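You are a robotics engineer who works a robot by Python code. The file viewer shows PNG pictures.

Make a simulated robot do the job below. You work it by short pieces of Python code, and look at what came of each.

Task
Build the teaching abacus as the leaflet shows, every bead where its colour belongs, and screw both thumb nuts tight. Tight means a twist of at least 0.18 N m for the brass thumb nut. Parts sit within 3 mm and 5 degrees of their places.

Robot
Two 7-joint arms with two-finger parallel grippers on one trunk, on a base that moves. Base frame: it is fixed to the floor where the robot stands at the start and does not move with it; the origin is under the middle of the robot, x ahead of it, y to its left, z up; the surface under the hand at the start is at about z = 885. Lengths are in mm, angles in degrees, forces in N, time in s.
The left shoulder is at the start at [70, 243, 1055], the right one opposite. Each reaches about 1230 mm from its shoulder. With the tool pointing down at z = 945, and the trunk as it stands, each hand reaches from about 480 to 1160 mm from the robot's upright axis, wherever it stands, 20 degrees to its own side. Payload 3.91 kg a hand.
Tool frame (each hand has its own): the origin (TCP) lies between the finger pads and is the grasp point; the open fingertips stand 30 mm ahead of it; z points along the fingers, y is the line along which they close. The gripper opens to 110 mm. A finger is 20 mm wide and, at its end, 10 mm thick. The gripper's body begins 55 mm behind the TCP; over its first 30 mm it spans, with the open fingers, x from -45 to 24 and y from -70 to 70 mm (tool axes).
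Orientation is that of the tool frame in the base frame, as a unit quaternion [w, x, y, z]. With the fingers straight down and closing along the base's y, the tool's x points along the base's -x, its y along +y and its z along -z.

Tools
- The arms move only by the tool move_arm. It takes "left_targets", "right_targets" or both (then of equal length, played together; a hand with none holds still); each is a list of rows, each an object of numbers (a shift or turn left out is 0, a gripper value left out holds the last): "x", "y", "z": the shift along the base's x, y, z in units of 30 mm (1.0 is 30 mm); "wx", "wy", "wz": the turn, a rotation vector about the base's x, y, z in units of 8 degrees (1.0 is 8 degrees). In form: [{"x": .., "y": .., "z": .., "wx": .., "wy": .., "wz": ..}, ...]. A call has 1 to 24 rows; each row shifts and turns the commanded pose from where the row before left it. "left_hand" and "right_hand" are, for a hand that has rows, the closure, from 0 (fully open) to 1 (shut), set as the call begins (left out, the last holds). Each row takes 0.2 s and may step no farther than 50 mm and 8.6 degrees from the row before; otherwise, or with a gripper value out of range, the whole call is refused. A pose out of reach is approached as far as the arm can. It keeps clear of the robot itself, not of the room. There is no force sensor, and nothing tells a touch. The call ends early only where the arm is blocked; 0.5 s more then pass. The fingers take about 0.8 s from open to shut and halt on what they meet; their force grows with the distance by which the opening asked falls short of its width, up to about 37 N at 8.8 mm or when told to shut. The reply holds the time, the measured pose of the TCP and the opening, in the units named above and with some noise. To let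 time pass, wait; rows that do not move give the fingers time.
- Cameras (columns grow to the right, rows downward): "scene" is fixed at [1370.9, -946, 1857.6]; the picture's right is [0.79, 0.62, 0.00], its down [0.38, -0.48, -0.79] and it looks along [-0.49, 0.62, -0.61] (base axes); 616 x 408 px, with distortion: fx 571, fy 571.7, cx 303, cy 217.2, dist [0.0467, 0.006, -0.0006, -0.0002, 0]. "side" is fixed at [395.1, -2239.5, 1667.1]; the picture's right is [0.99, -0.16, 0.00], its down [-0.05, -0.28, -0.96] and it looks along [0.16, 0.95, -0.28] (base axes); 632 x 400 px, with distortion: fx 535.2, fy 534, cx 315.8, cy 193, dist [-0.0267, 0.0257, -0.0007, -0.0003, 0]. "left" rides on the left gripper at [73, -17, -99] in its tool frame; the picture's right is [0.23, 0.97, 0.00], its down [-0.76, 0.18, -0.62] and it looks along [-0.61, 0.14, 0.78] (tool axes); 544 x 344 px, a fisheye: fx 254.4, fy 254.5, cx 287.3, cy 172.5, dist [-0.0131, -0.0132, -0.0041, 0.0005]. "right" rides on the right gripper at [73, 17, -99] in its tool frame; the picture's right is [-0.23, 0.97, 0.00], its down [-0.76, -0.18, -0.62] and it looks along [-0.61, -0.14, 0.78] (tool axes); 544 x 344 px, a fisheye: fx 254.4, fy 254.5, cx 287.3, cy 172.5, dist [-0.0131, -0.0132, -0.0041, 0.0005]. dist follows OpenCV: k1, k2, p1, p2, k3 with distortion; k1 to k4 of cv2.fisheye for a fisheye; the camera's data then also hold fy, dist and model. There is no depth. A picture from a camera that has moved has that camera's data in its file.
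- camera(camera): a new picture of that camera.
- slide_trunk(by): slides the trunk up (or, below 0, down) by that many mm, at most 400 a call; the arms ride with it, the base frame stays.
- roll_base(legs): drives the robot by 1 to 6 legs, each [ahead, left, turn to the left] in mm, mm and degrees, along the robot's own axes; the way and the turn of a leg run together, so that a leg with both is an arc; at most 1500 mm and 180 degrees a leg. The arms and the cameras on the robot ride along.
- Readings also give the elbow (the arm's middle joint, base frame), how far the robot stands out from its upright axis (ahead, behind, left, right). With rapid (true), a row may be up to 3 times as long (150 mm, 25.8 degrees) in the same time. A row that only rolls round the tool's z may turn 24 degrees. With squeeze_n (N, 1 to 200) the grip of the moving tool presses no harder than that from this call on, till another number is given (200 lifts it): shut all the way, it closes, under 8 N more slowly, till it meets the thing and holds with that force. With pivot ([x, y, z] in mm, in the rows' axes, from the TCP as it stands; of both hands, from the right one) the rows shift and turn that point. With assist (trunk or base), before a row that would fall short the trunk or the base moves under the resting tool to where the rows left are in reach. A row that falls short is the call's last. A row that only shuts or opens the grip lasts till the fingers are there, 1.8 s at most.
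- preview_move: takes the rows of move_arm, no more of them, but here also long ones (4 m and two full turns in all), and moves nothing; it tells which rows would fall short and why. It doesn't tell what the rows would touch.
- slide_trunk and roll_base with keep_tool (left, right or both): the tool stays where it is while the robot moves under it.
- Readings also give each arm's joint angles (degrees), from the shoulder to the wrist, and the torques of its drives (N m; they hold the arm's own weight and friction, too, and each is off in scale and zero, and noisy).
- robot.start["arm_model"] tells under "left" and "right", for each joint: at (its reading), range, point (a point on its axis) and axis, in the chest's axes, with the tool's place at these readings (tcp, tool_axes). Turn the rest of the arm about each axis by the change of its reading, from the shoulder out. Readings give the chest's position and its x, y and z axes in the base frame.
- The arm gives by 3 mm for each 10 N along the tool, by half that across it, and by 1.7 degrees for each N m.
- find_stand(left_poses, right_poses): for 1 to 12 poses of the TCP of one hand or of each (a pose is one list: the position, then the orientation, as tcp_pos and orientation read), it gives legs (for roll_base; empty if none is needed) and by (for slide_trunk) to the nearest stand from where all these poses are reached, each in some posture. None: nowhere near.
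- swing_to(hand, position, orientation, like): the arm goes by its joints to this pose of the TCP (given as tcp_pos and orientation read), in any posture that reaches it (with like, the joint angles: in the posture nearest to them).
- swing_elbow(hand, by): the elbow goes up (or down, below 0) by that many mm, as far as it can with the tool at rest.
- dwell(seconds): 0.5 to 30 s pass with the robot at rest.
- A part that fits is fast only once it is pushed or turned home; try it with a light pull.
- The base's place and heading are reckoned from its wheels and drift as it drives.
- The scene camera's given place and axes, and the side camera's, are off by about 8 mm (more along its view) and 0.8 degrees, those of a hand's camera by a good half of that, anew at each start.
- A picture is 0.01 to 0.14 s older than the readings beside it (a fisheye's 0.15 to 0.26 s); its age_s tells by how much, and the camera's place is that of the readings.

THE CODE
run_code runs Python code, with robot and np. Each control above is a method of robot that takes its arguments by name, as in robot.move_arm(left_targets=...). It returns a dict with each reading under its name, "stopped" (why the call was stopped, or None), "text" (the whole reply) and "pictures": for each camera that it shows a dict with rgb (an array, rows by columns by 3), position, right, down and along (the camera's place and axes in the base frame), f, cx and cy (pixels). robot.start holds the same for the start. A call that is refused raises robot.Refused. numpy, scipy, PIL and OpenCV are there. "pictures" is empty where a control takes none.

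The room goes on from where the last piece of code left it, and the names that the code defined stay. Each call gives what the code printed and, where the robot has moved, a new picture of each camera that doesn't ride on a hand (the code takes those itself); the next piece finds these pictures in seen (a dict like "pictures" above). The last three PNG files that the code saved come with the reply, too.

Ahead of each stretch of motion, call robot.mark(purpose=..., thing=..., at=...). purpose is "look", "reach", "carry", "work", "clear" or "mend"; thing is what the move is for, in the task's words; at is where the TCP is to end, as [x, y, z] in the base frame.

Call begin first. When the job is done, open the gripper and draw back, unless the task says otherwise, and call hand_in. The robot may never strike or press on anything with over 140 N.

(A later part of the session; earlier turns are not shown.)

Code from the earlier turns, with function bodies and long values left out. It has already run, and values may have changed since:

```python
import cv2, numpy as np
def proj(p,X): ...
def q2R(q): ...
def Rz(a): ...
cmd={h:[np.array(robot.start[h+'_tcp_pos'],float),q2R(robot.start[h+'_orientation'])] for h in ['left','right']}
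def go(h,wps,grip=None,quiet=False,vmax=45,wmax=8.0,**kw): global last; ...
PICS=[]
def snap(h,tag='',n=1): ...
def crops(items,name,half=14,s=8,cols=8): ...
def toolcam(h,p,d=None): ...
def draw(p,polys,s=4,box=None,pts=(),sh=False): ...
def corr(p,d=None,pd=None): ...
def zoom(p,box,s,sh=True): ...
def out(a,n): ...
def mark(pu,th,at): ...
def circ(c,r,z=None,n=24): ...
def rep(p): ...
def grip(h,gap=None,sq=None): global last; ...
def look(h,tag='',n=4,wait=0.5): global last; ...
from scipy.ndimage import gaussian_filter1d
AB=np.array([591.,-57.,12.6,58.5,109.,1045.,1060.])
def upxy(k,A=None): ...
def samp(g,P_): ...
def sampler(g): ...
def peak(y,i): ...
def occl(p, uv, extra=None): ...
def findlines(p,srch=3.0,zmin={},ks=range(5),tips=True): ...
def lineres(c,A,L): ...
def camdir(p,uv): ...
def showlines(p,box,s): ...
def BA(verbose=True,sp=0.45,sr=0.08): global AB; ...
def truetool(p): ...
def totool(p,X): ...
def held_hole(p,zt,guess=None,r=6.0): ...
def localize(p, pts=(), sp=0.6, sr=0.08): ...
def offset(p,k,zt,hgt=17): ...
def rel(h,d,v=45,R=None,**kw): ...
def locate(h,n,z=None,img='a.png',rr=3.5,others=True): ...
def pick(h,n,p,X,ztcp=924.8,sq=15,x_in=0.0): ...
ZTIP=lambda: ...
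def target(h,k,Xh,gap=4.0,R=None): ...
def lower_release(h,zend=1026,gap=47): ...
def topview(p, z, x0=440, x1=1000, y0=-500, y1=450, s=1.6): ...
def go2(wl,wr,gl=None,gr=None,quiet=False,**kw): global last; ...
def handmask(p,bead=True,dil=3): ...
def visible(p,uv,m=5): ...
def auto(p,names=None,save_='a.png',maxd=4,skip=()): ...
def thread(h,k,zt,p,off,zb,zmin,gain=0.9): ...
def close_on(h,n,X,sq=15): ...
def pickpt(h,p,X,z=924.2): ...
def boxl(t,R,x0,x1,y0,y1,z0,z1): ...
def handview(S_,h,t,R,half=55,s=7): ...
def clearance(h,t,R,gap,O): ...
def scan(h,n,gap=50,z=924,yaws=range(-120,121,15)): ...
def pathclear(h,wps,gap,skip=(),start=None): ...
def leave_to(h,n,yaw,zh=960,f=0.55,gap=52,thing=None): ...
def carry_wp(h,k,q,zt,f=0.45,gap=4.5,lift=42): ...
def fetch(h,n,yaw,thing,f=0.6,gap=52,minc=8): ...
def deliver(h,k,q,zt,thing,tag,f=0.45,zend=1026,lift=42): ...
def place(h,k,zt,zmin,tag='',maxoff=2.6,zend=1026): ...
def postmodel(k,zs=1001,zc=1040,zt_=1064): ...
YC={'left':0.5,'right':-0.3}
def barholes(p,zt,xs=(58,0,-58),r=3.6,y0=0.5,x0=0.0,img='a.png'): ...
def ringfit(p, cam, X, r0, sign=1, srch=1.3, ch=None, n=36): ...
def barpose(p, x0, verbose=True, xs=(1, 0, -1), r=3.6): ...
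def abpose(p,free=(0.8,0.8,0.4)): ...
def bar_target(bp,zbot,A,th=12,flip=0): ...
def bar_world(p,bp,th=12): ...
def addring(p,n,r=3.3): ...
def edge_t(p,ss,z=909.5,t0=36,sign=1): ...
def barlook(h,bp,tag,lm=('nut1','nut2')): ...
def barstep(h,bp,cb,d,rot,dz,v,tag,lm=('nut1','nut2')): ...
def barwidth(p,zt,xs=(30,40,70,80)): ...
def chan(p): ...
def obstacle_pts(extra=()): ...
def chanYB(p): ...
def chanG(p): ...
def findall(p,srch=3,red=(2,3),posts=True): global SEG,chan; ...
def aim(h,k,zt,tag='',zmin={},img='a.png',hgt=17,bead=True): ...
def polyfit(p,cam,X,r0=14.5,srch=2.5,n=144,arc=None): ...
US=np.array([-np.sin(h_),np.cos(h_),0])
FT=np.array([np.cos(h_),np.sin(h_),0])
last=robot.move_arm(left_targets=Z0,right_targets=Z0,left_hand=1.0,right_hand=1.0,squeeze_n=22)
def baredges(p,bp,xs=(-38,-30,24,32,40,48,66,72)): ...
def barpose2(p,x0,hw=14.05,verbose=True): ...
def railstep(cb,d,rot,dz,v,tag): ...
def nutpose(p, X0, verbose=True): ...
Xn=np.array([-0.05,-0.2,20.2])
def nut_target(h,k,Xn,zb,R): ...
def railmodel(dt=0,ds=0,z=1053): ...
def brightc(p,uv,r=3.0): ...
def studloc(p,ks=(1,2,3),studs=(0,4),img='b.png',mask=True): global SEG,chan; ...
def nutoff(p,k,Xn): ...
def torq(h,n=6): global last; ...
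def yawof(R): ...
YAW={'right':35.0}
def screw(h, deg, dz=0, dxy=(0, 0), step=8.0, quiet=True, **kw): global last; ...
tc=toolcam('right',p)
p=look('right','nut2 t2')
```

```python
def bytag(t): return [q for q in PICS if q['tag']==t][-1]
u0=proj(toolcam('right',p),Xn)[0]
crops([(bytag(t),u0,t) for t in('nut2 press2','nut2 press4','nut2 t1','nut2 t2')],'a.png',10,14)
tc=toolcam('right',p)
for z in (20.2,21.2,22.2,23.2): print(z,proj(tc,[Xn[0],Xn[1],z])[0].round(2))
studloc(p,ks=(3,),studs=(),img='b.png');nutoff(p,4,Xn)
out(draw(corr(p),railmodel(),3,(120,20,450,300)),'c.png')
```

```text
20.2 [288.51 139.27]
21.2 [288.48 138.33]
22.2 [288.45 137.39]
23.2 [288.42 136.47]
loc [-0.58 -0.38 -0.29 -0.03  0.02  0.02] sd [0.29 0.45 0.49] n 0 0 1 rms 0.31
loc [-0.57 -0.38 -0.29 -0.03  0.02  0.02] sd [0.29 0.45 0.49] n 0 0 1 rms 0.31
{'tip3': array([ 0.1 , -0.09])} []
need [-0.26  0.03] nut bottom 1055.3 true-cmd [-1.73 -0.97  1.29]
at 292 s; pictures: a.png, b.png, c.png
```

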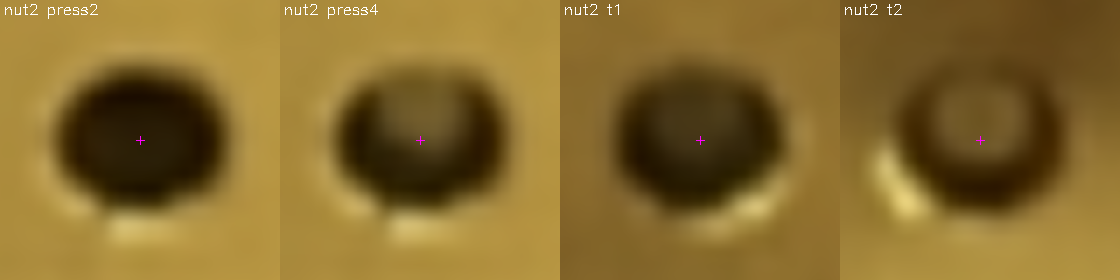

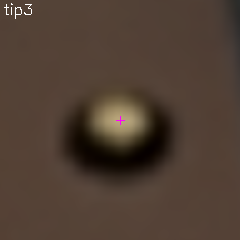

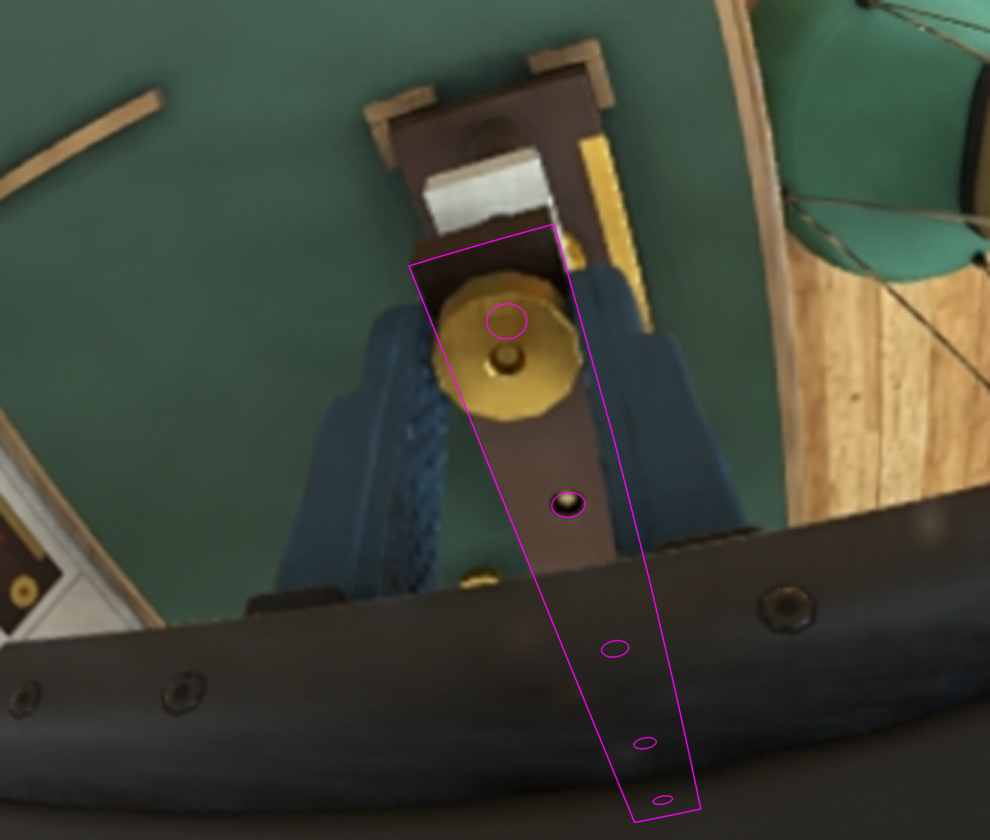

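```python
mark('work','thumb nut',cmd['right'][0])
screw('right',-14,step=7)
grip('right',40)
mark('reach','thumb nut',cmd['right'][0]+[0,0,0.6])
try:
    screw('right',330,step=22)
except robot.Refused as e:
    print('refused',e); screw('right',330,step=8.5)
p=look('right','nut2 back1')
print(last['right_joint torques'],last['right_joint angles'])
studloc(p,ks=(1,2,3),studs=(0,),img=None)
t,R=truetool(p);print('true tcp',t.round(2),'post',upxy(4).round(2),'cmd',cmd['right'][0].round(2))
out(zoom(p,(170,80,400,300),4),'a.png')
```

```text
yaw -275.0 err [-0.7 -0.6  0.7] rot [0.08 0.08 0.22] z 1086.9 gap 26.1 q7 158.5 tq [27.15, -16.08, 14.36, -9.53, 0.0, -0.17, 0.33] t 292.5
right tcp [ 615.2 -163.3 1086.7] err [-1.9 -0.7  0.5] rot err [0.17 0.15 0.06] gap 40.1 q [ 138.8   43.5 -120.9  119.9  -58.    79.4  158.7]
t 293.0 stopped None
yaw 55.0 err [-1.4 -1.   0.7] rot [ 0.15 -0.05  0.54] z 1086.9 gap 40.1 q7 -161.1 tq [35.34, -10.39, 17.31, -5.87, 0.16, 0.38, 0.65] t 296.5
cam-tool [ 615.1 -162.4 1087.3] vs cmd [-2.1  0.2  1.1] [ 0.12 -0.07  0.46]
[34.35, -9.06, 18.5, -4.94, 0.29, 0.17, 0.52] [106.3, 48.2, -81.6, 119.9, -70.5, 101.8, -161.0]
loc [0. 0. 0. 0. 0. 0.] sd [0.6 0.6 0.6] n 0 0 0 rms None
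loc [0. 0. 0. 0. 0. 0.] sd [0.6 0.6 0.6] n 0 0 0 rms None
{} []
true tcp [ 615.06 -162.36 1087.33] post [ 615.18 -163.39] cmd [ 617.13 -162.57 1086.2 ]
at 297 s; pictures: scene, side, a.png
```

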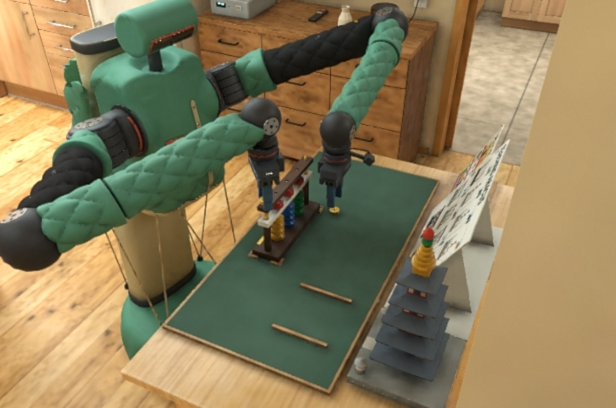

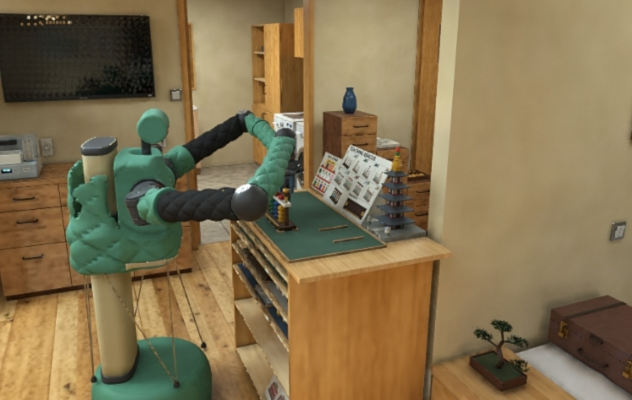

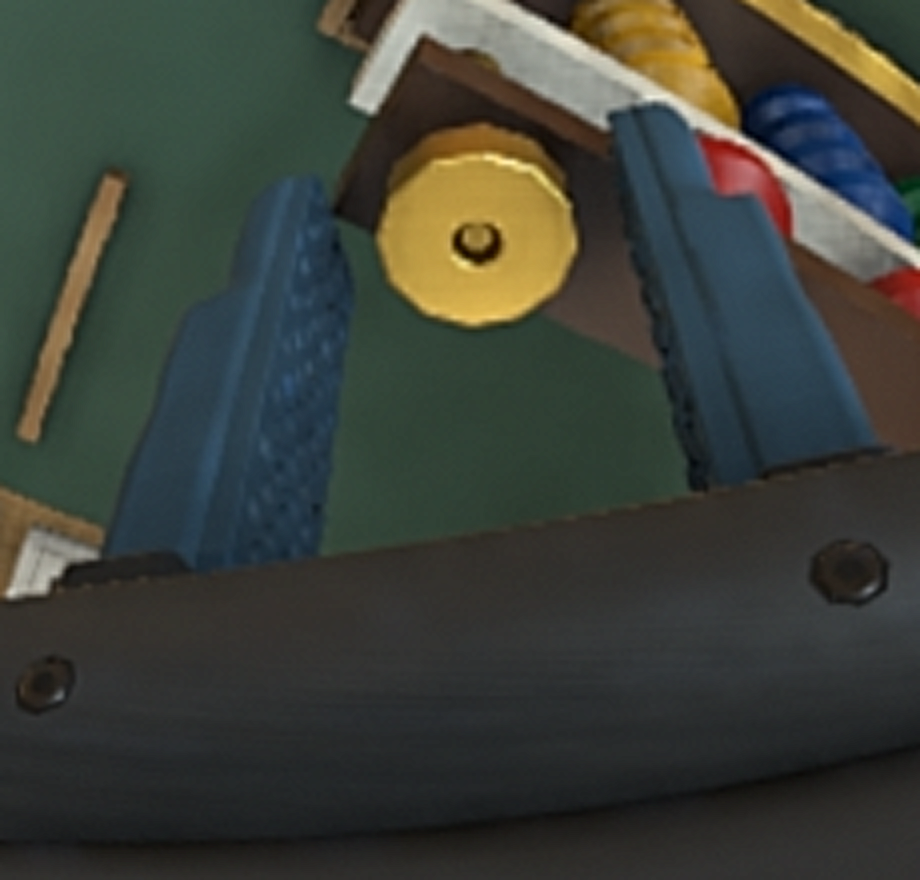

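```python
def stroke(h,deg,dz=-1.2,dxy=(0,0),step=16.0):
    global last
    d=np.array([dxy[0],dxy[1],dz],float);s=np.sign(deg)
    rows=[dict(wz=s*1.0,x=d[0]/30,y=d[1]/30,z=d[2]/30)]
    rest=deg-8*s;n=int(np.ceil(abs(rest)/step-1e-9));rows+=[dict(wz=rest/n/8.0) for i in range(n)]
    assert len(rows)<=24
    r=robot.move_arm(**{h+'_targets':rows});last=r
    if r['stopped']:
        print('STOPPED',r['text']);cmd[h]=[np.array(r[h+'_tcp_pos'],float),q2R(r[h+'_orientation'])];return r
    cmd[h]=[cmd[h][0]+d,Rz(deg)*cmd[h][1]];YAW[h]+=deg
    e=np.degrees((q2R(r[h+'_orientation'])*cmd[h][1].inv()).as_rotvec())
    print('yaw',round(YAW[h],1),'err',(np.array(r[h+'_tcp_pos'])-cmd[h][0]).round(1),'rot',e.round(2),'z',r[h+'_tcp_pos'][2],'gap',r[h+'_finger_gap'],'q7',r[h+'_joint angles'][6],'tq',r[h+'_joint torques'],'t',r['t'])
    return r
mark('work','thumb nut',cmd['right'][0]+[0,0,-1.2])
grip('right',None,28)
pa=snap('right','nut2 grip2',4)
r=stroke('right',-330,dz=-1.2,dxy=(-0.2,0))
p=look('right','nut2 s2')
print(last['right_joint torques'],last['right_joint angles'])
studloc(p,ks=(3,),studs=(),img=None);nutoff(p,4,Xn)
crops([(bytag(t),u0,t) for t in('nut2 t2','nut2 back1','nut2 grip2','nut2 s2')],'b.png',30,5)
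out(zoom(p,(120,20,450,300),3),'a.png')
```

```text
right tcp [ 615.6 -162.2 1086.4] err [-1.5  0.4  0.2] rot err [0.15 0.21 0.44] gap 24.9 q [ 106.2   48.2  -81.5  119.8  -70.4  101.8 -161. ]
t 298.0 stopped None
yaw -275.0 err [-2.3 -1.1 -0.8] rot [-0.08 -0.08  0.06] z 1084.2 gap 24.4 q7 159.0 tq [29.63, -16.84, 16.16, -10.02, 0.13, -0.21, 0.43] t 302.9
cam-tool [ 615.  -163.2 1084.9] vs cmd [-2.  -0.7 -0.1] [0.03 0.05 0.11]
[27.04, -17.14, 15.38, -9.41, 0.05, -0.07, 0.48] [138.4, 43.7, -120.7, 119.9, -58.4, 79.5, 158.8]
loc [0. 0. 0. 0. 0. 0.] sd [0.6 0.6 0.6] n 0 0 0 rms None
loc [0. 0. 0. 0. 0. 0.] sd [0.6 0.6 0.6] n 0 0 0 rms None
{} []
need [ 0.05 -0.2 ] nut bottom 1052.7 true-cmd [-1.97 -0.67 -0.13]
at 303 s; pictures: scene, side, b.png, a.png
```

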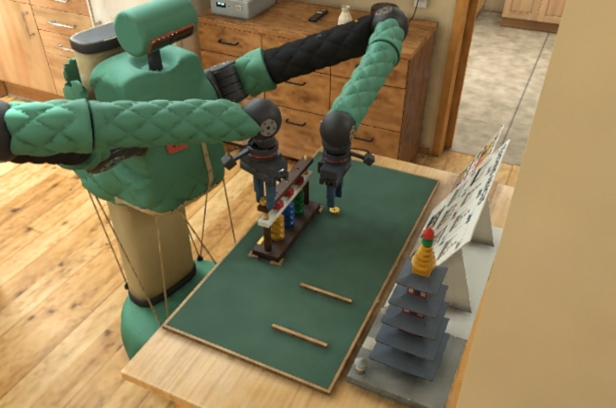

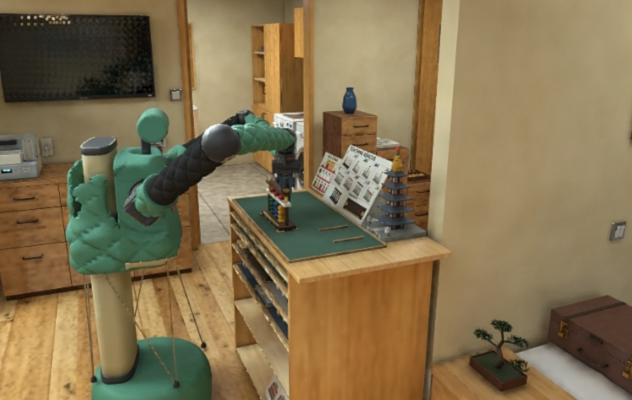

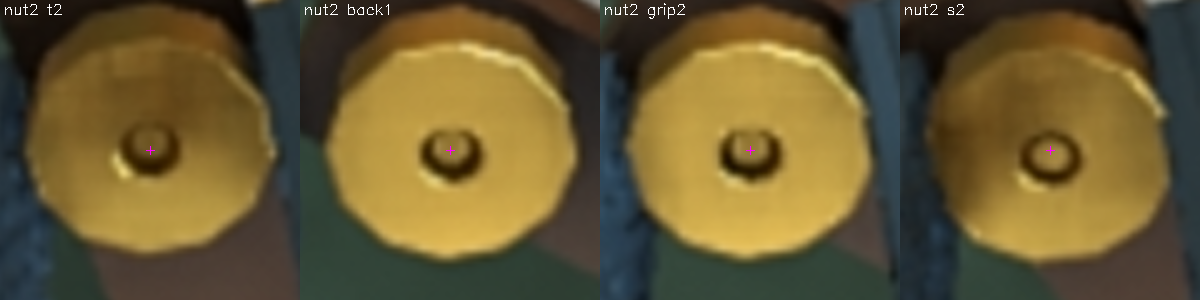

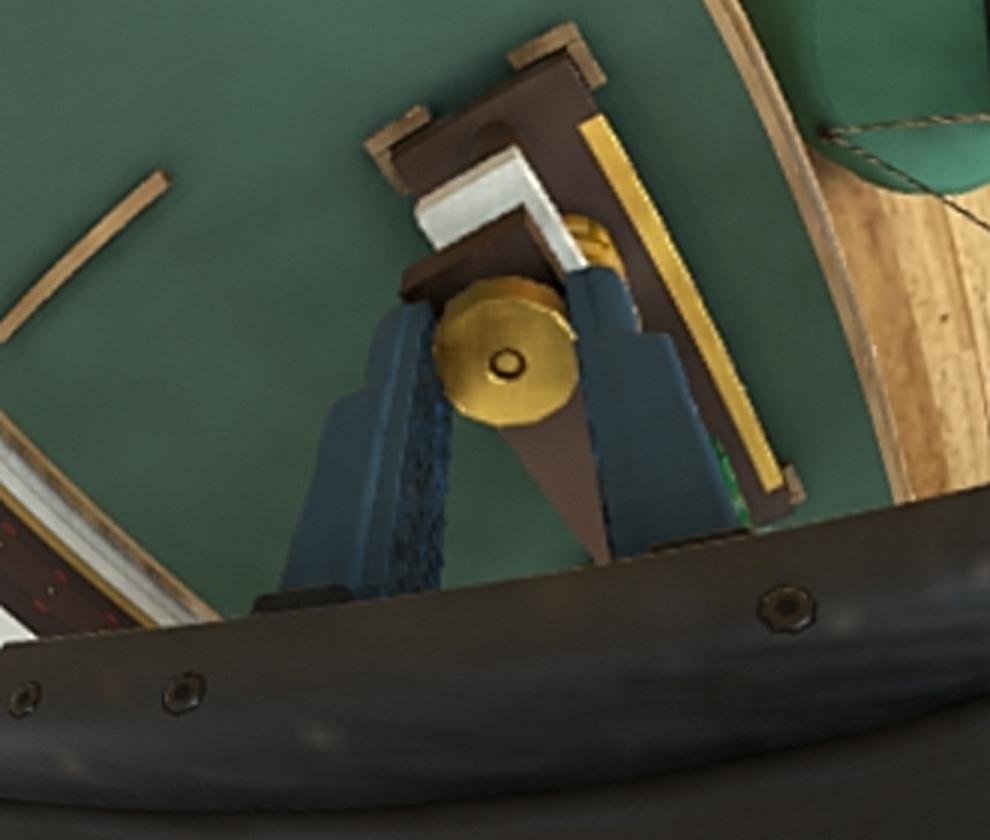

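```python
r=robot.camera(camera='right');print([k for k in r.keys()])
def nutang(p,X,arcw=55,verbose=True):
    # flats' angle in the tool frame from the outline on the far side (tool -x), nut top at X[2]
    cam=toolcam(p['cam'],p);sm=sampler(chanYB(p));n=120;a=np.radians(np.linspace(180-arcw,180+arcw,n));rs=np.arange(11.5,15.5,0.05)
    Pp=np.array(X)+np.stack([np.cos(a)[:,None]*rs,np.sin(a)[:,None]*rs,0*a[:,None]*rs],-1)
    pr=sm(proj(cam,Pp.reshape(-1,3)).reshape(n,-1,2));gr=-np.gradient(gaussian_filter1d(pr,3,axis=1),axis=1)
    e=np.array([rs[0]+0.05*peak(g,int(np.argmax(g))) for g in gr])
    A=np.stack([1+0*a,np.cos(a),np.sin(a),np.cos(2*a),np.cos(12*a),np.sin(12*a)],1);s=np.linalg.lstsq(A,e,rcond=None)[0]
    ang=((np.degrees(np.arctan2(s[5],s[4]))/12+15+15)%30)-15
    if verbose: print(p['tag'],'amp',round(float(np.hypot(s[4],s[5])),3),'flat angle',round(float(ang),1),'r far',round(float(e[n//2-15:n//2+15].mean()),2),'rms',round(float(np.std(e-A@s)),3))
    return ang
for t,z in (('nut2 press2',20.2),('nut2 press4',20.2),('nut2 t1',20.2),('nut2 t2',20.2),('nut2 back1',19.4),('nut2 grip2',19.6),('nut2 s2',18.7)):
    nutang(bytag(t),[Xn[0],Xn[1],z])
crops([(bytag(t),u0,t) for t in('nut2 t2','nut2 grip2','nut2 s2')],'b.png',32,7)
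torq('right',8)
```

```text
['stopped', 'text', 'taken', 'pictures']
nut2 press2 amp 0.187 flat angle 0.8 r far 13.34 rms 0.059
nut2 press4 amp 0.159 flat angle 0.1 r far 13.3 rms 0.065
nut2 t1 amp 0.174 flat angle 1.4 r far 13.15 rms 0.077
nut2 t2 amp 0.162 flat angle 1.0 r far 13.35 rms 0.069
nut2 back1 amp 0.138 flat angle -0.2 r far 13.54 rms 0.044
nut2 grip2 amp 0.12 flat angle 0.7 r far 13.62 rms 0.061
nut2 s2 amp 0.161 flat angle 5.6 r far 13.45 rms 0.07
torques [ 29.65 -16.55  15.99  -9.51   0.08  -0.18   0.5 ] sd [0.59 0.94 1.11 0.42 0.12 0.13 0.07]
at 307 s; pictures: scene, side, b.png
```

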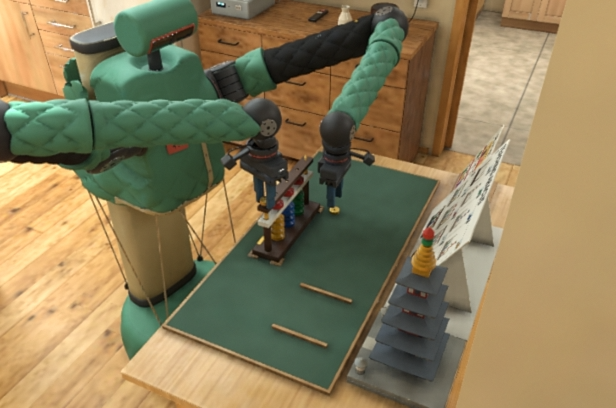

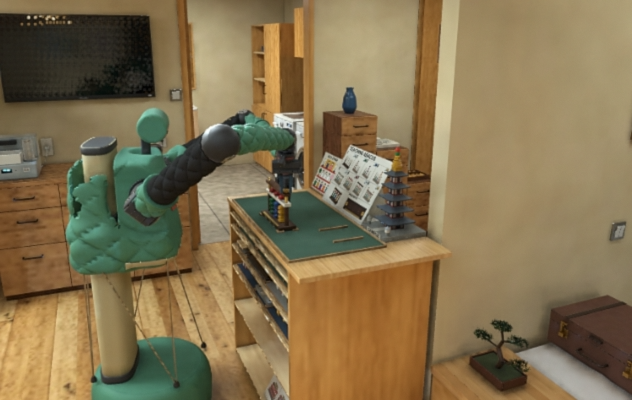

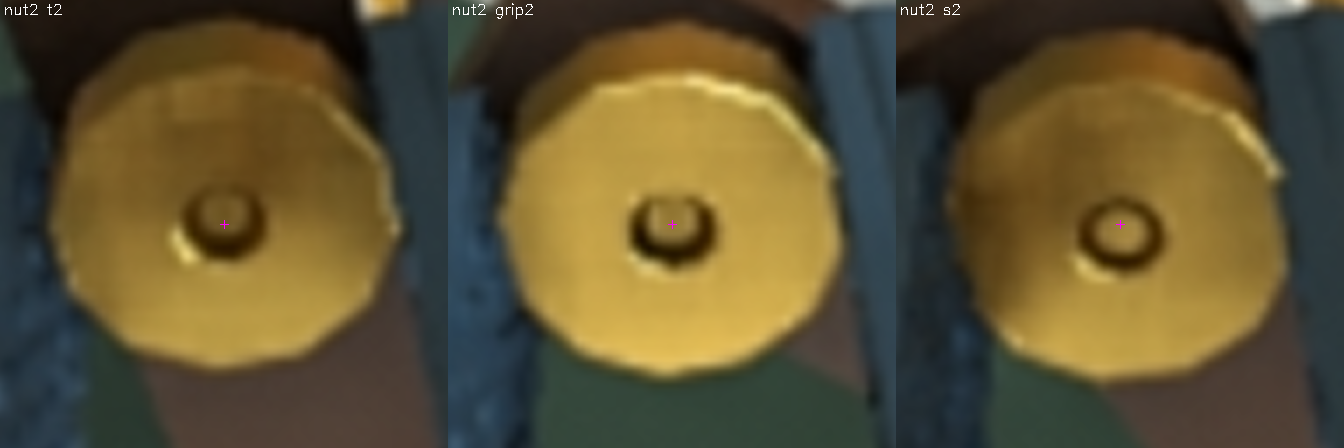

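```python
mark('reach','thumb nut',cmd['right'][0])
grip('right',40)
torq('right',6)
pb=snap('right','nut2 open2',4);a=nutang(pb,[Xn[0],Xn[1],18.7])
screw('right',330-a,step=22)
p=look('right','nut2 back2')
tc=toolcam('right',p)
print(ringfit(p,tc,[Xn[0],Xn[1],18.7],3.25,srch=0.9)[:2])
nutang(p,[Xn[0],Xn[1],18.7])
print(last['right_joint torques'],last['right_joint angles'])
crops([(bytag(t),u0,t) for t in('nut2 back1','nut2 open2','nut2 back2')],'b.png',36,6)
```

```text
right tcp [ 614.8 -162.6 1085.4] err [-2.1 -0.   0.4] rot err [0.08 0.08 0.22] gap 40.3 q [ 138.3   43.6 -120.7  120.   -58.5   79.4  158.8]
t 308.1 stopped None
torques [ 30.49 -16.3   17.02  -9.08   0.24   0.08   0.42] sd [0.47 0.97 0.46 0.78 0.11 0.07 0.11]
nut2 open2 amp 0.174 flat angle 6.1 r far 13.59 rms 0.067
yaw 48.9 err [-2.   0.3  1.2] rot [0.16 0.2  0.5 ] z 1086.2 gap 40.3 q7 -155.0 tq [35.05, -7.5, 18.93, -5.36, 0.19, -0.02, 0.57] t 314.7
cam-tool [ 614.9 -163.2 1085.8] vs cmd [-2.1 -0.7  0.8] [0.14 0.05 0.34]
(array([-0.85168779, -0.47161619, 18.7       ]), np.float64(3.3558742946887943))
nut2 back2 amp 0.151 flat angle 1.3 r far 14.24 rms 0.071
[35.56, -9.76, 18.71, -6.27, 0.3, 0.04, 0.63] [106.2, 48.4, -81.9, 120.1, -70.7, 101.4, -154.9]
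at 315 s; pictures: scene, side, b.png
```

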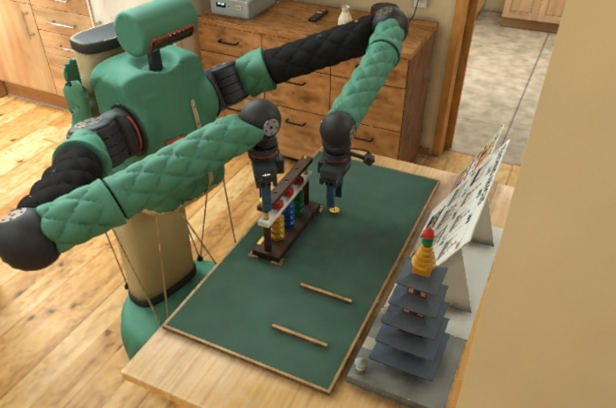

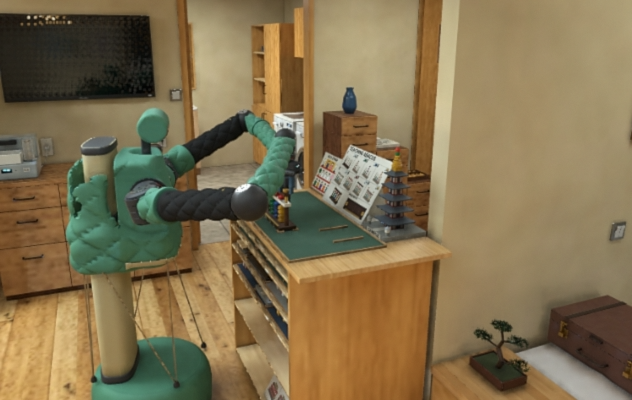

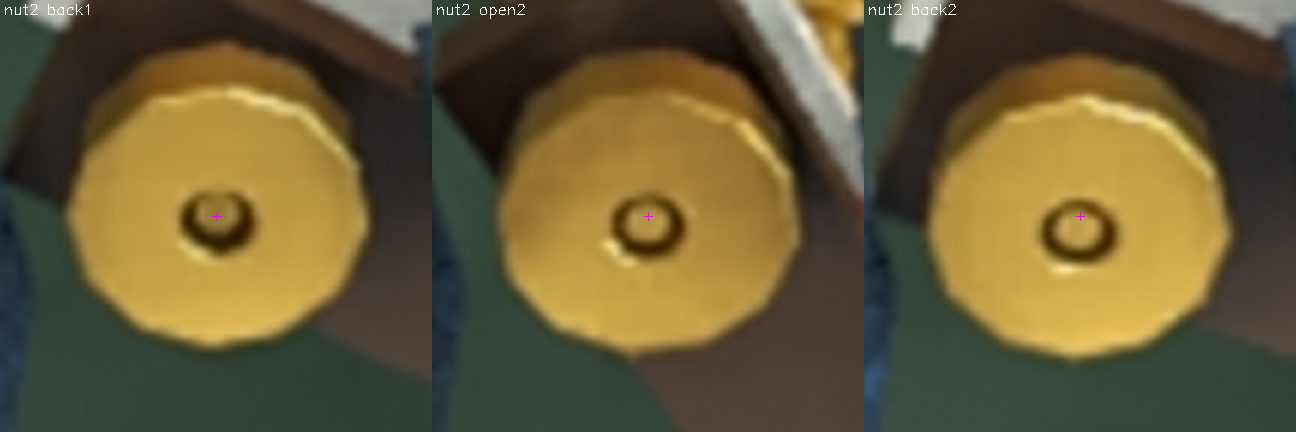

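```python
mark('work','thumb nut',cmd['right'][0]+[0.4,0.5,-0.8])
go('right',[(cmd['right'][0]+[0.4,0.5,0],None)],grip=1.0,squeeze_n=28)
grip('right',None,28)
def chk(h,tag,z=19.3):
    q=snap(h,tag,3);tc=toolcam(h,q);X=np.array([0,YC[h],z]);u=proj(tc,X)[0]
    try: X=ringfit(q,tc,X,3.25,srch=1.2)[0];X=ringfit(q,tc,X,3.25,srch=0.9)[0]
    except Exception as e: print(e)
    print('  hole',np.round(X,2),end=' ');return q,nutang(q,X)
q,a0=chk('right','nut2 g3')
for i,deg in enumerate((-112,-72,-72)):
    r=stroke('right',deg,dz=deg/330)
    q,a=chk('right','nut2 s3%d'%i)
    if r['stopped'] or r['right_joint torques'][6]>0.8 or abs(a-a0)>7: break
crops([(q_,u0,q_['tag']) for q_ in PICS[-4:]],'b.png',32,5)
```

```text
right tcp [ 615.3 -162.3 1085.9] err [-2.  -0.2  0.9] rot err [-0.1  -0.05  0.25] gap 24.1 q [ 106.2   48.2  -82.   120.   -70.8  101.6 -154.8]
t 316.4 stopped None
right tcp [ 615.3 -162.3 1085.9] err [-2.  -0.2  0.9] rot err [-0.1  -0.05  0.25] gap 24.1 q [ 106.2   48.2  -82.   120.   -70.8  101.6 -154.8]
t 316.6 stopped None
  hole [-0.35 -0.21 19.3 ] nut2 g3 amp 0.104 flat angle -5.8 r far 13.53 rms 0.052
yaw -63.1 err [-1.2 -0.1  0.5] rot [0.12 0.2  0.29] z 1085.2 gap 24.1 q7 -45.3 tq [33.21, -13.2, 17.81, -4.94, 0.39, -0.86, 0.45] t 318.6
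  hole [-0.31 -0.36 19.3 ] nut2 s30 amp 0.121 flat angle -6.8 r far 13.32 rms 0.085
yaw -135.1 err [-1.7  0.1  0.8] rot [0.   0.   0.24] z 1085.2 gap 24.1 q7 25.1 tq [31.56, -15.51, 17.75, -6.42, 0.53, -0.75, 0.45] t 320.1
  hole [-0.46 -0.38 19.3 ] nut2 s31 amp 0.231 flat angle -8.7 r far 13.03 rms 0.388
yaw -207.1 err [-2.7  0.6  1.2] rot [0.03 0.11 0.47] z 1085.4 gap 23.8 q7 94.4 tq [30.22, -14.45, 17.11, -8.66, -0.08, -0.12, 0.4] t 321.4
  hole [-0.45 -0.22 19.3 ] nut2 s32 amp 0.062 flat angle -7.9 r far 13.56 rms 0.094
at 321 s; pictures: scene, side, b.png
```

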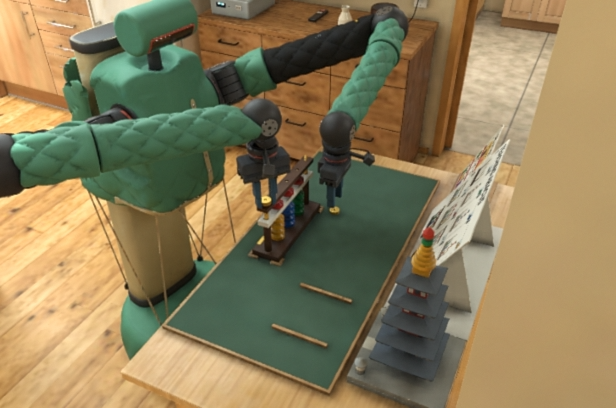

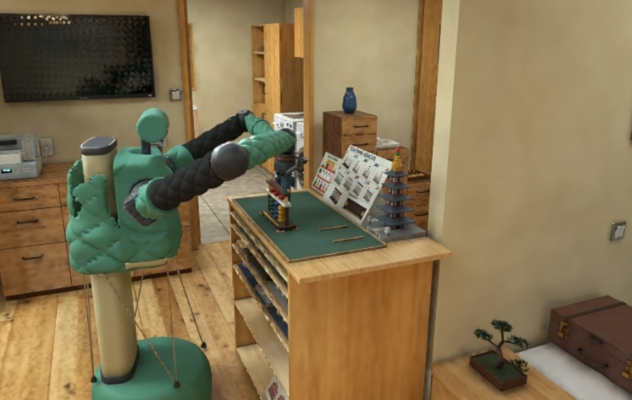

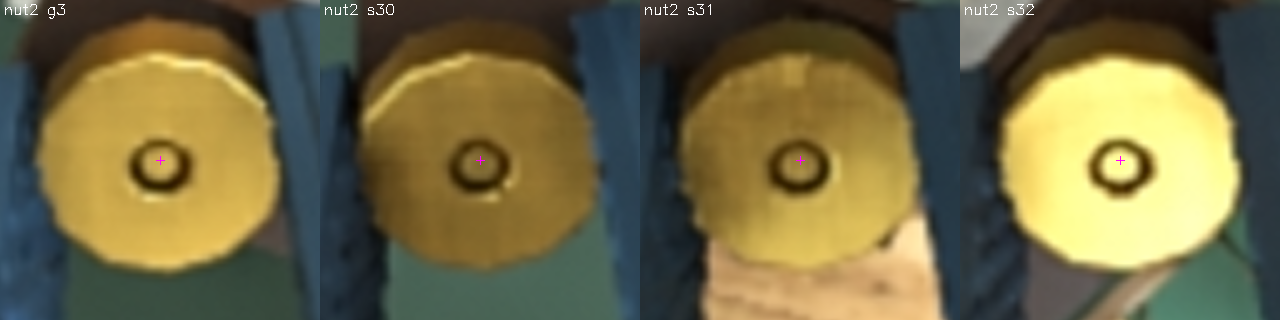

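```python
tags=['nut2 press4','nut2 t1','nut2 t2','nut2 back1','nut2 grip2','nut2 s2','nut2 open2','nut2 back2','nut2 g3','nut2 s30','nut2 s31','nut2 s32']
p=look('right','nut2 s3e',n=8);tags.append('nut2 s3e')
crops([(bytag(t),u0+[0,1],t[5:]) for t in tags],'a.png',9,14,cols=5)
out(zoom(p,(120,20,450,300),3),'b.png')
out(zoom(snap('scene','',6),(245,175,295,235),16),'c.png')
```

```text
cam-tool [ 615.  -162.3 1085.1] vs cmd [-2.3 -0.3  0.9] [-0.01  0.13  0.4 ]
at 322 s; pictures: scene, side, a.png, b.png, c.png
```

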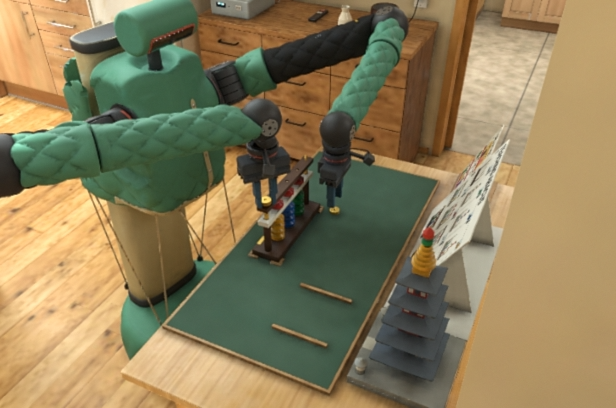

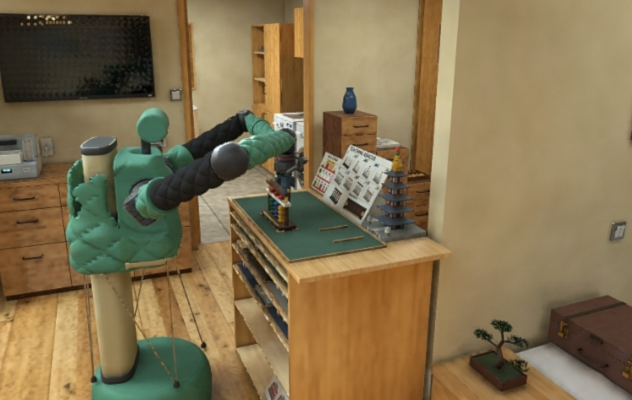

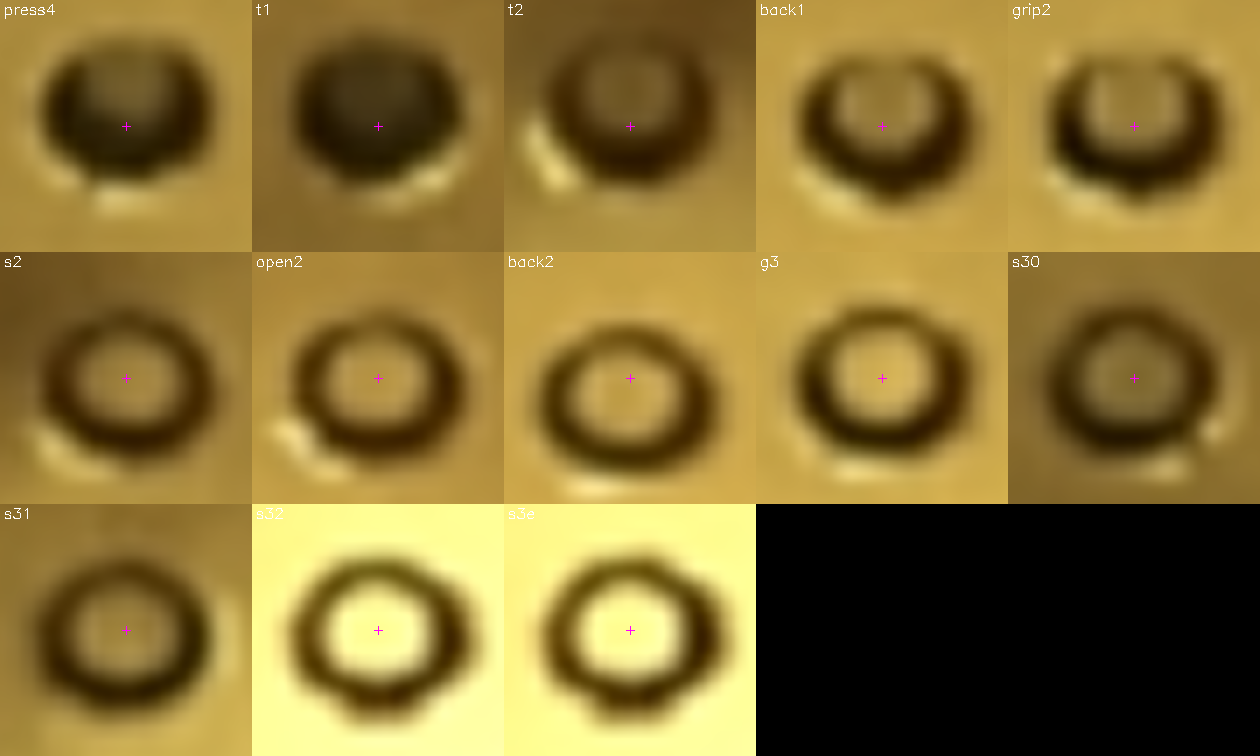

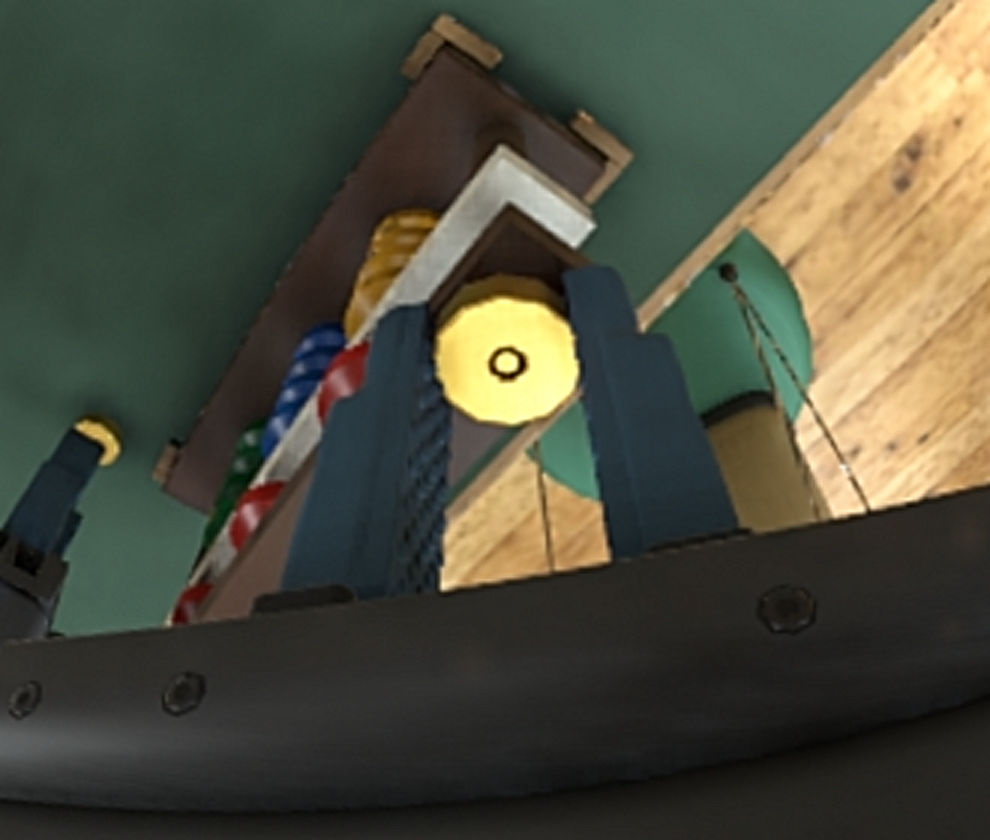

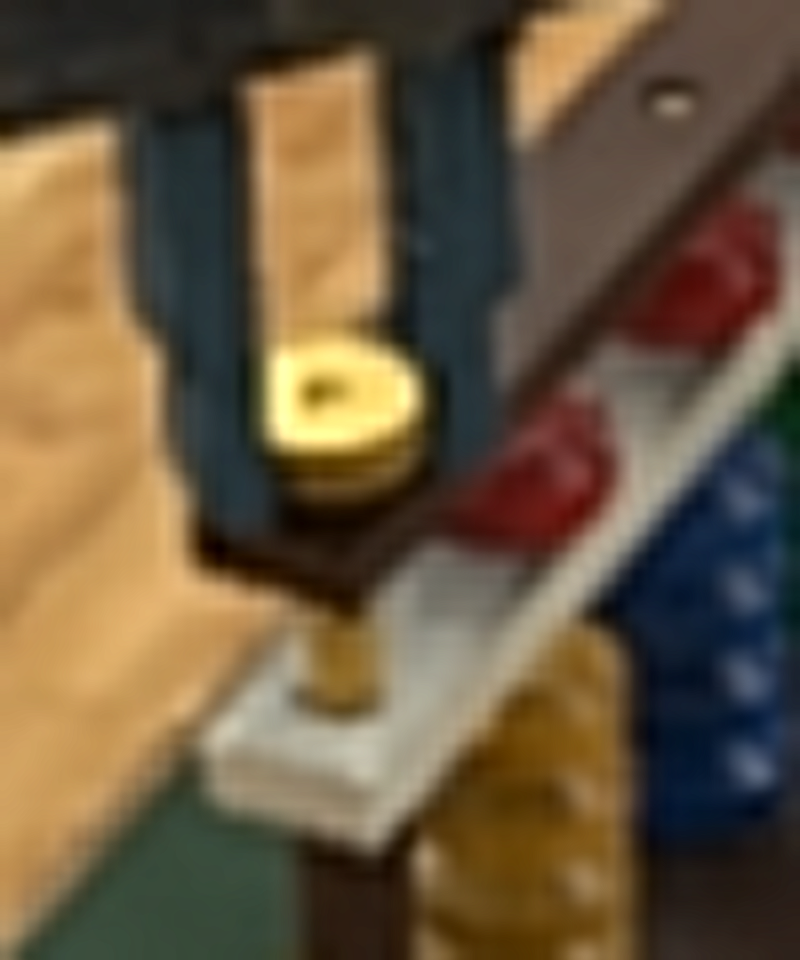

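```python
mark('work','thumb nut',cmd['right'][0]+[0,0,-0.2])
r=stroke('right',-72,dz=-0.2)
q,a=chk('right','nut2 s33')
torq('right',4)
p=look('right','nut2 s3f',n=8,wait=0)
crops([(bytag(t),u0+[0,1],t[5:]) for t in ('nut2 s2','nut2 s3f')],'a.png',9,14,cols=5)
crops([(bytag(t),u0+[0,-10],t[5:]) for t in ('nut2 s2','nut2 s3f')],'b.png',50,6,cols=5)
```

```text
yaw -279.1 err [-2.8  0.6  1.3] rot [ 0.16 -0.01  0.14] z 1085.3 gap 23.8 q7 162.8 tq [29.53, -16.44, 16.37, -9.21, 0.14, 0.15, 0.51] t 323.3
  hole [-0.32 -0.2  19.3 ] nut2 s33 amp 0.174 flat angle -7.6 r far 13.2 rms 0.061
torques [ 29.19 -15.47  16.28  -9.05   0.32   0.27   0.45] sd [0.35 0.46 0.63 0.81 0.08 0.07 0.07]
cam-tool [ 614.7 -162.2 1085.5] vs cmd [-2.6 -0.1  1.5] [0.08 0.01 0.36]
at 325 s; pictures: scene, side, a.png, b.png
```

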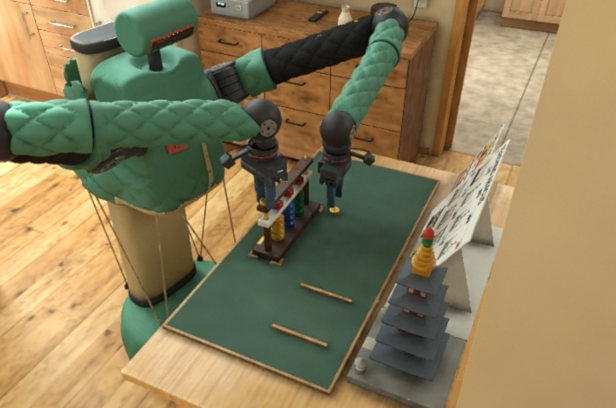

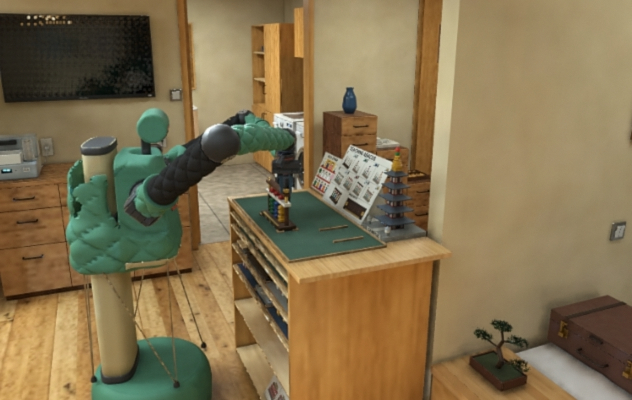

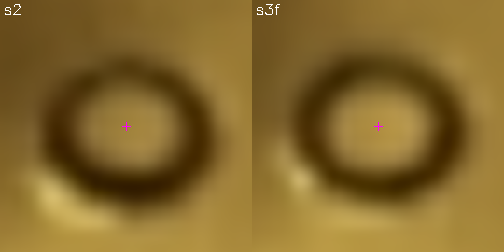

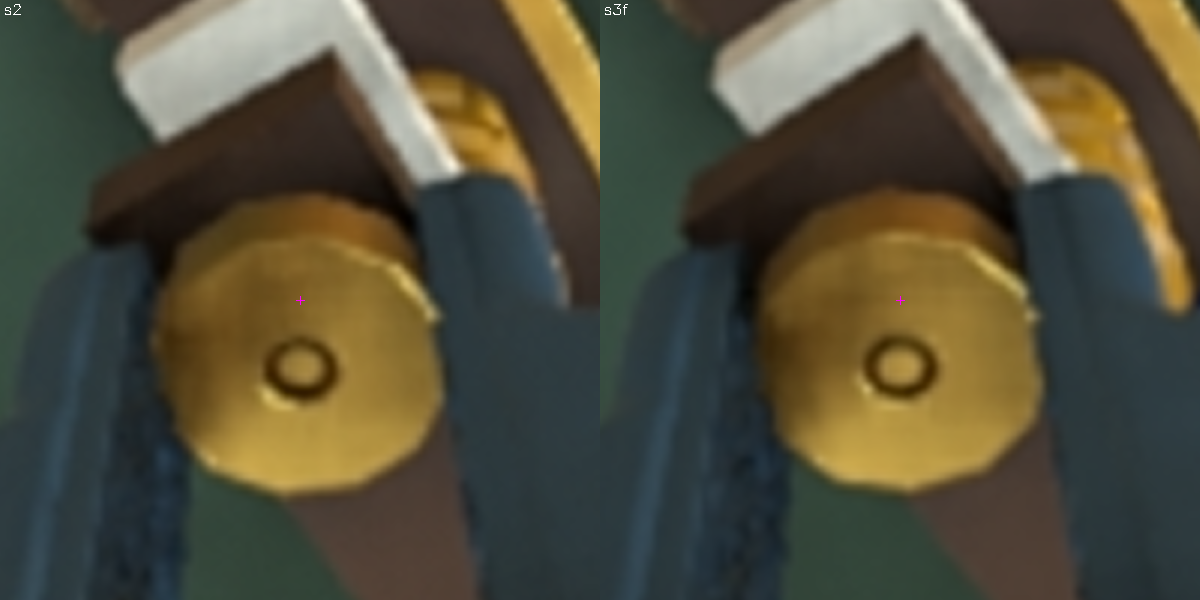

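```python
from scipy.optimize import least_squares
def railfit(p,k,verbose=True,img=None):
    c=corr(p);sg=-1 if k==4 else 1
    C0=np.array([*AB[:2],0.]);cam=c['position'];sm=[sampler(p['rgb'][...,i].astype(np.float32)) for i in range(3)]
    handmask(p,False,0)
    tc=toolcam(p['cam'],p);m=p['mask'].copy()
    cv2.fillConvexPoly(m,cv2.convexHull(proj(tc,np.vstack([circ([0,0,0],15.5,z) for z in(18,33)])).round().astype(np.int32)),255)
    m=cv2.dilate(m,np.ones((5,5),np.uint8))
    E=[]
    for n,half,tv,rng in((US*sg,125,FT,np.arange(-12,12.1,1.)),(FT,14.05,US*sg,np.arange(60,123,1.5)),(-FT,14.05,US*sg,np.arange(60,123,1.5))):
        for t in rng:
            X=C0+n*half+tv*t;X[2]=1041 if (cam-X)@n>0 else 1053
            ds=np.arange(-2.2,2.2,0.05);uv=proj(c,X+ds[:,None]*n)
            u=uv[len(ds)//2].round().astype(int)
            if not(3<u[0]<540 and 3<u[1]<340) or m[u[1],u[0]]: continue
            g=np.sqrt(sum(np.gradient(gaussian_filter1d(s(uv),3))**2 for s in sm));i=int(np.argmax(g))
            if 3<i<len(ds)-4: E.append((X,n,ds[0]+0.05*peak(g,i),g[i]))
    A=np.array([[n[0],n[1]] for X,n,e,g in E]);e=np.array([x[2] for x in E]);w=np.ones(len(e))
    for _ in range(8):
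        s=np.linalg.lstsq(A*w[:,None],e*w,rcond=None)[0];res=e-A@s;w=1/np.sqrt(1+(res/0.15)**2)
    cnt=[int(sum(1 for x in E if np.allclose(x[1],n))) for n in(US*sg,FT,-FT)]
    mres=[round(float(np.median([r for r,x in zip(res,E) if np.allclose(x[1],n)] or [0])),2) for n in(US*sg,FT,-FT)]
    ax=upxy(k)+s
    X=ringfit(p,c,[*ax,1066],3.25,srch=1.5)[0];X=ringfit(p,c,X,3.25,srch=0.9)[0]
    d=X-cam;d/=d[2];tt=((ax-X[:2])@d[:2])/(d[:2]@d[:2]);z=1066+tt;lat=np.cross(np.r_[d[:2]/np.linalg.norm(d[:2]),0],np.r_[ax-X[:2],0])[2]
    if verbose: print(p['tag'],'shift',s.round(2),'n',cnt,mres,'nut top',round(z,2),'lat',round(lat,2))
    return z
for t in ['nut2 press3','nut2 press4','nut2 back1','nut2 grip2','nut2 back2','nut2 g3','nut2 t2','nut2 s2','nut2 open2','nut2 s33','nut2 s3f','nut2 s3e']:
    try: railfit(bytag(t),4)
    except Exception as e: print(t,e)
```

```text
nut2 press3 shift [-0.1   0.23] n [8, 0, 42] [-0.01, 0.0, 0.0] nut top 1067.81 lat -0.28
nut2 press4 shift [-0.06  0.23] n [8, 0, 42] [-0.01, 0.0, 0.02] nut top 1067.78 lat -0.26
nut2 back1 shift [0.25 1.64] n [25, 11, 20] [-0.0, -0.14, 0.0] nut top 1067.03 lat -0.19
nut2 grip2 'gap'
nut2 back2 shift [-0.21  1.06] n [25, 9, 21] [-0.04, -0.13, -0.01] nut top 1067.63 lat -0.9
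nut2 g3 'gap'
nut2 t2 shift [0.09 0.18] n [25, 17, 7] [0.02, -0.06, -0.35] nut top 1067.13 lat -0.15
nut2 s2 shift [-0.22  0.71] n [25, 16, 7] [0.01, -0.09, -0.19] nut top 1065.7 lat -0.22
nut2 open2 'gap'
nut2 s33 'gap'
nut2 s3f shift [-0.76  0.62] n [25, 15, 8] [0.0, 0.06, 0.06] nut top 1067.93 lat -0.22
nut2 s3e shift [-1.37  0.5 ] n [20, 9, 7] [0.0, -0.04, -0.57] nut top 1065.6 lat -1.27
at 325 s; pictures: none, as the robot has not moved
```

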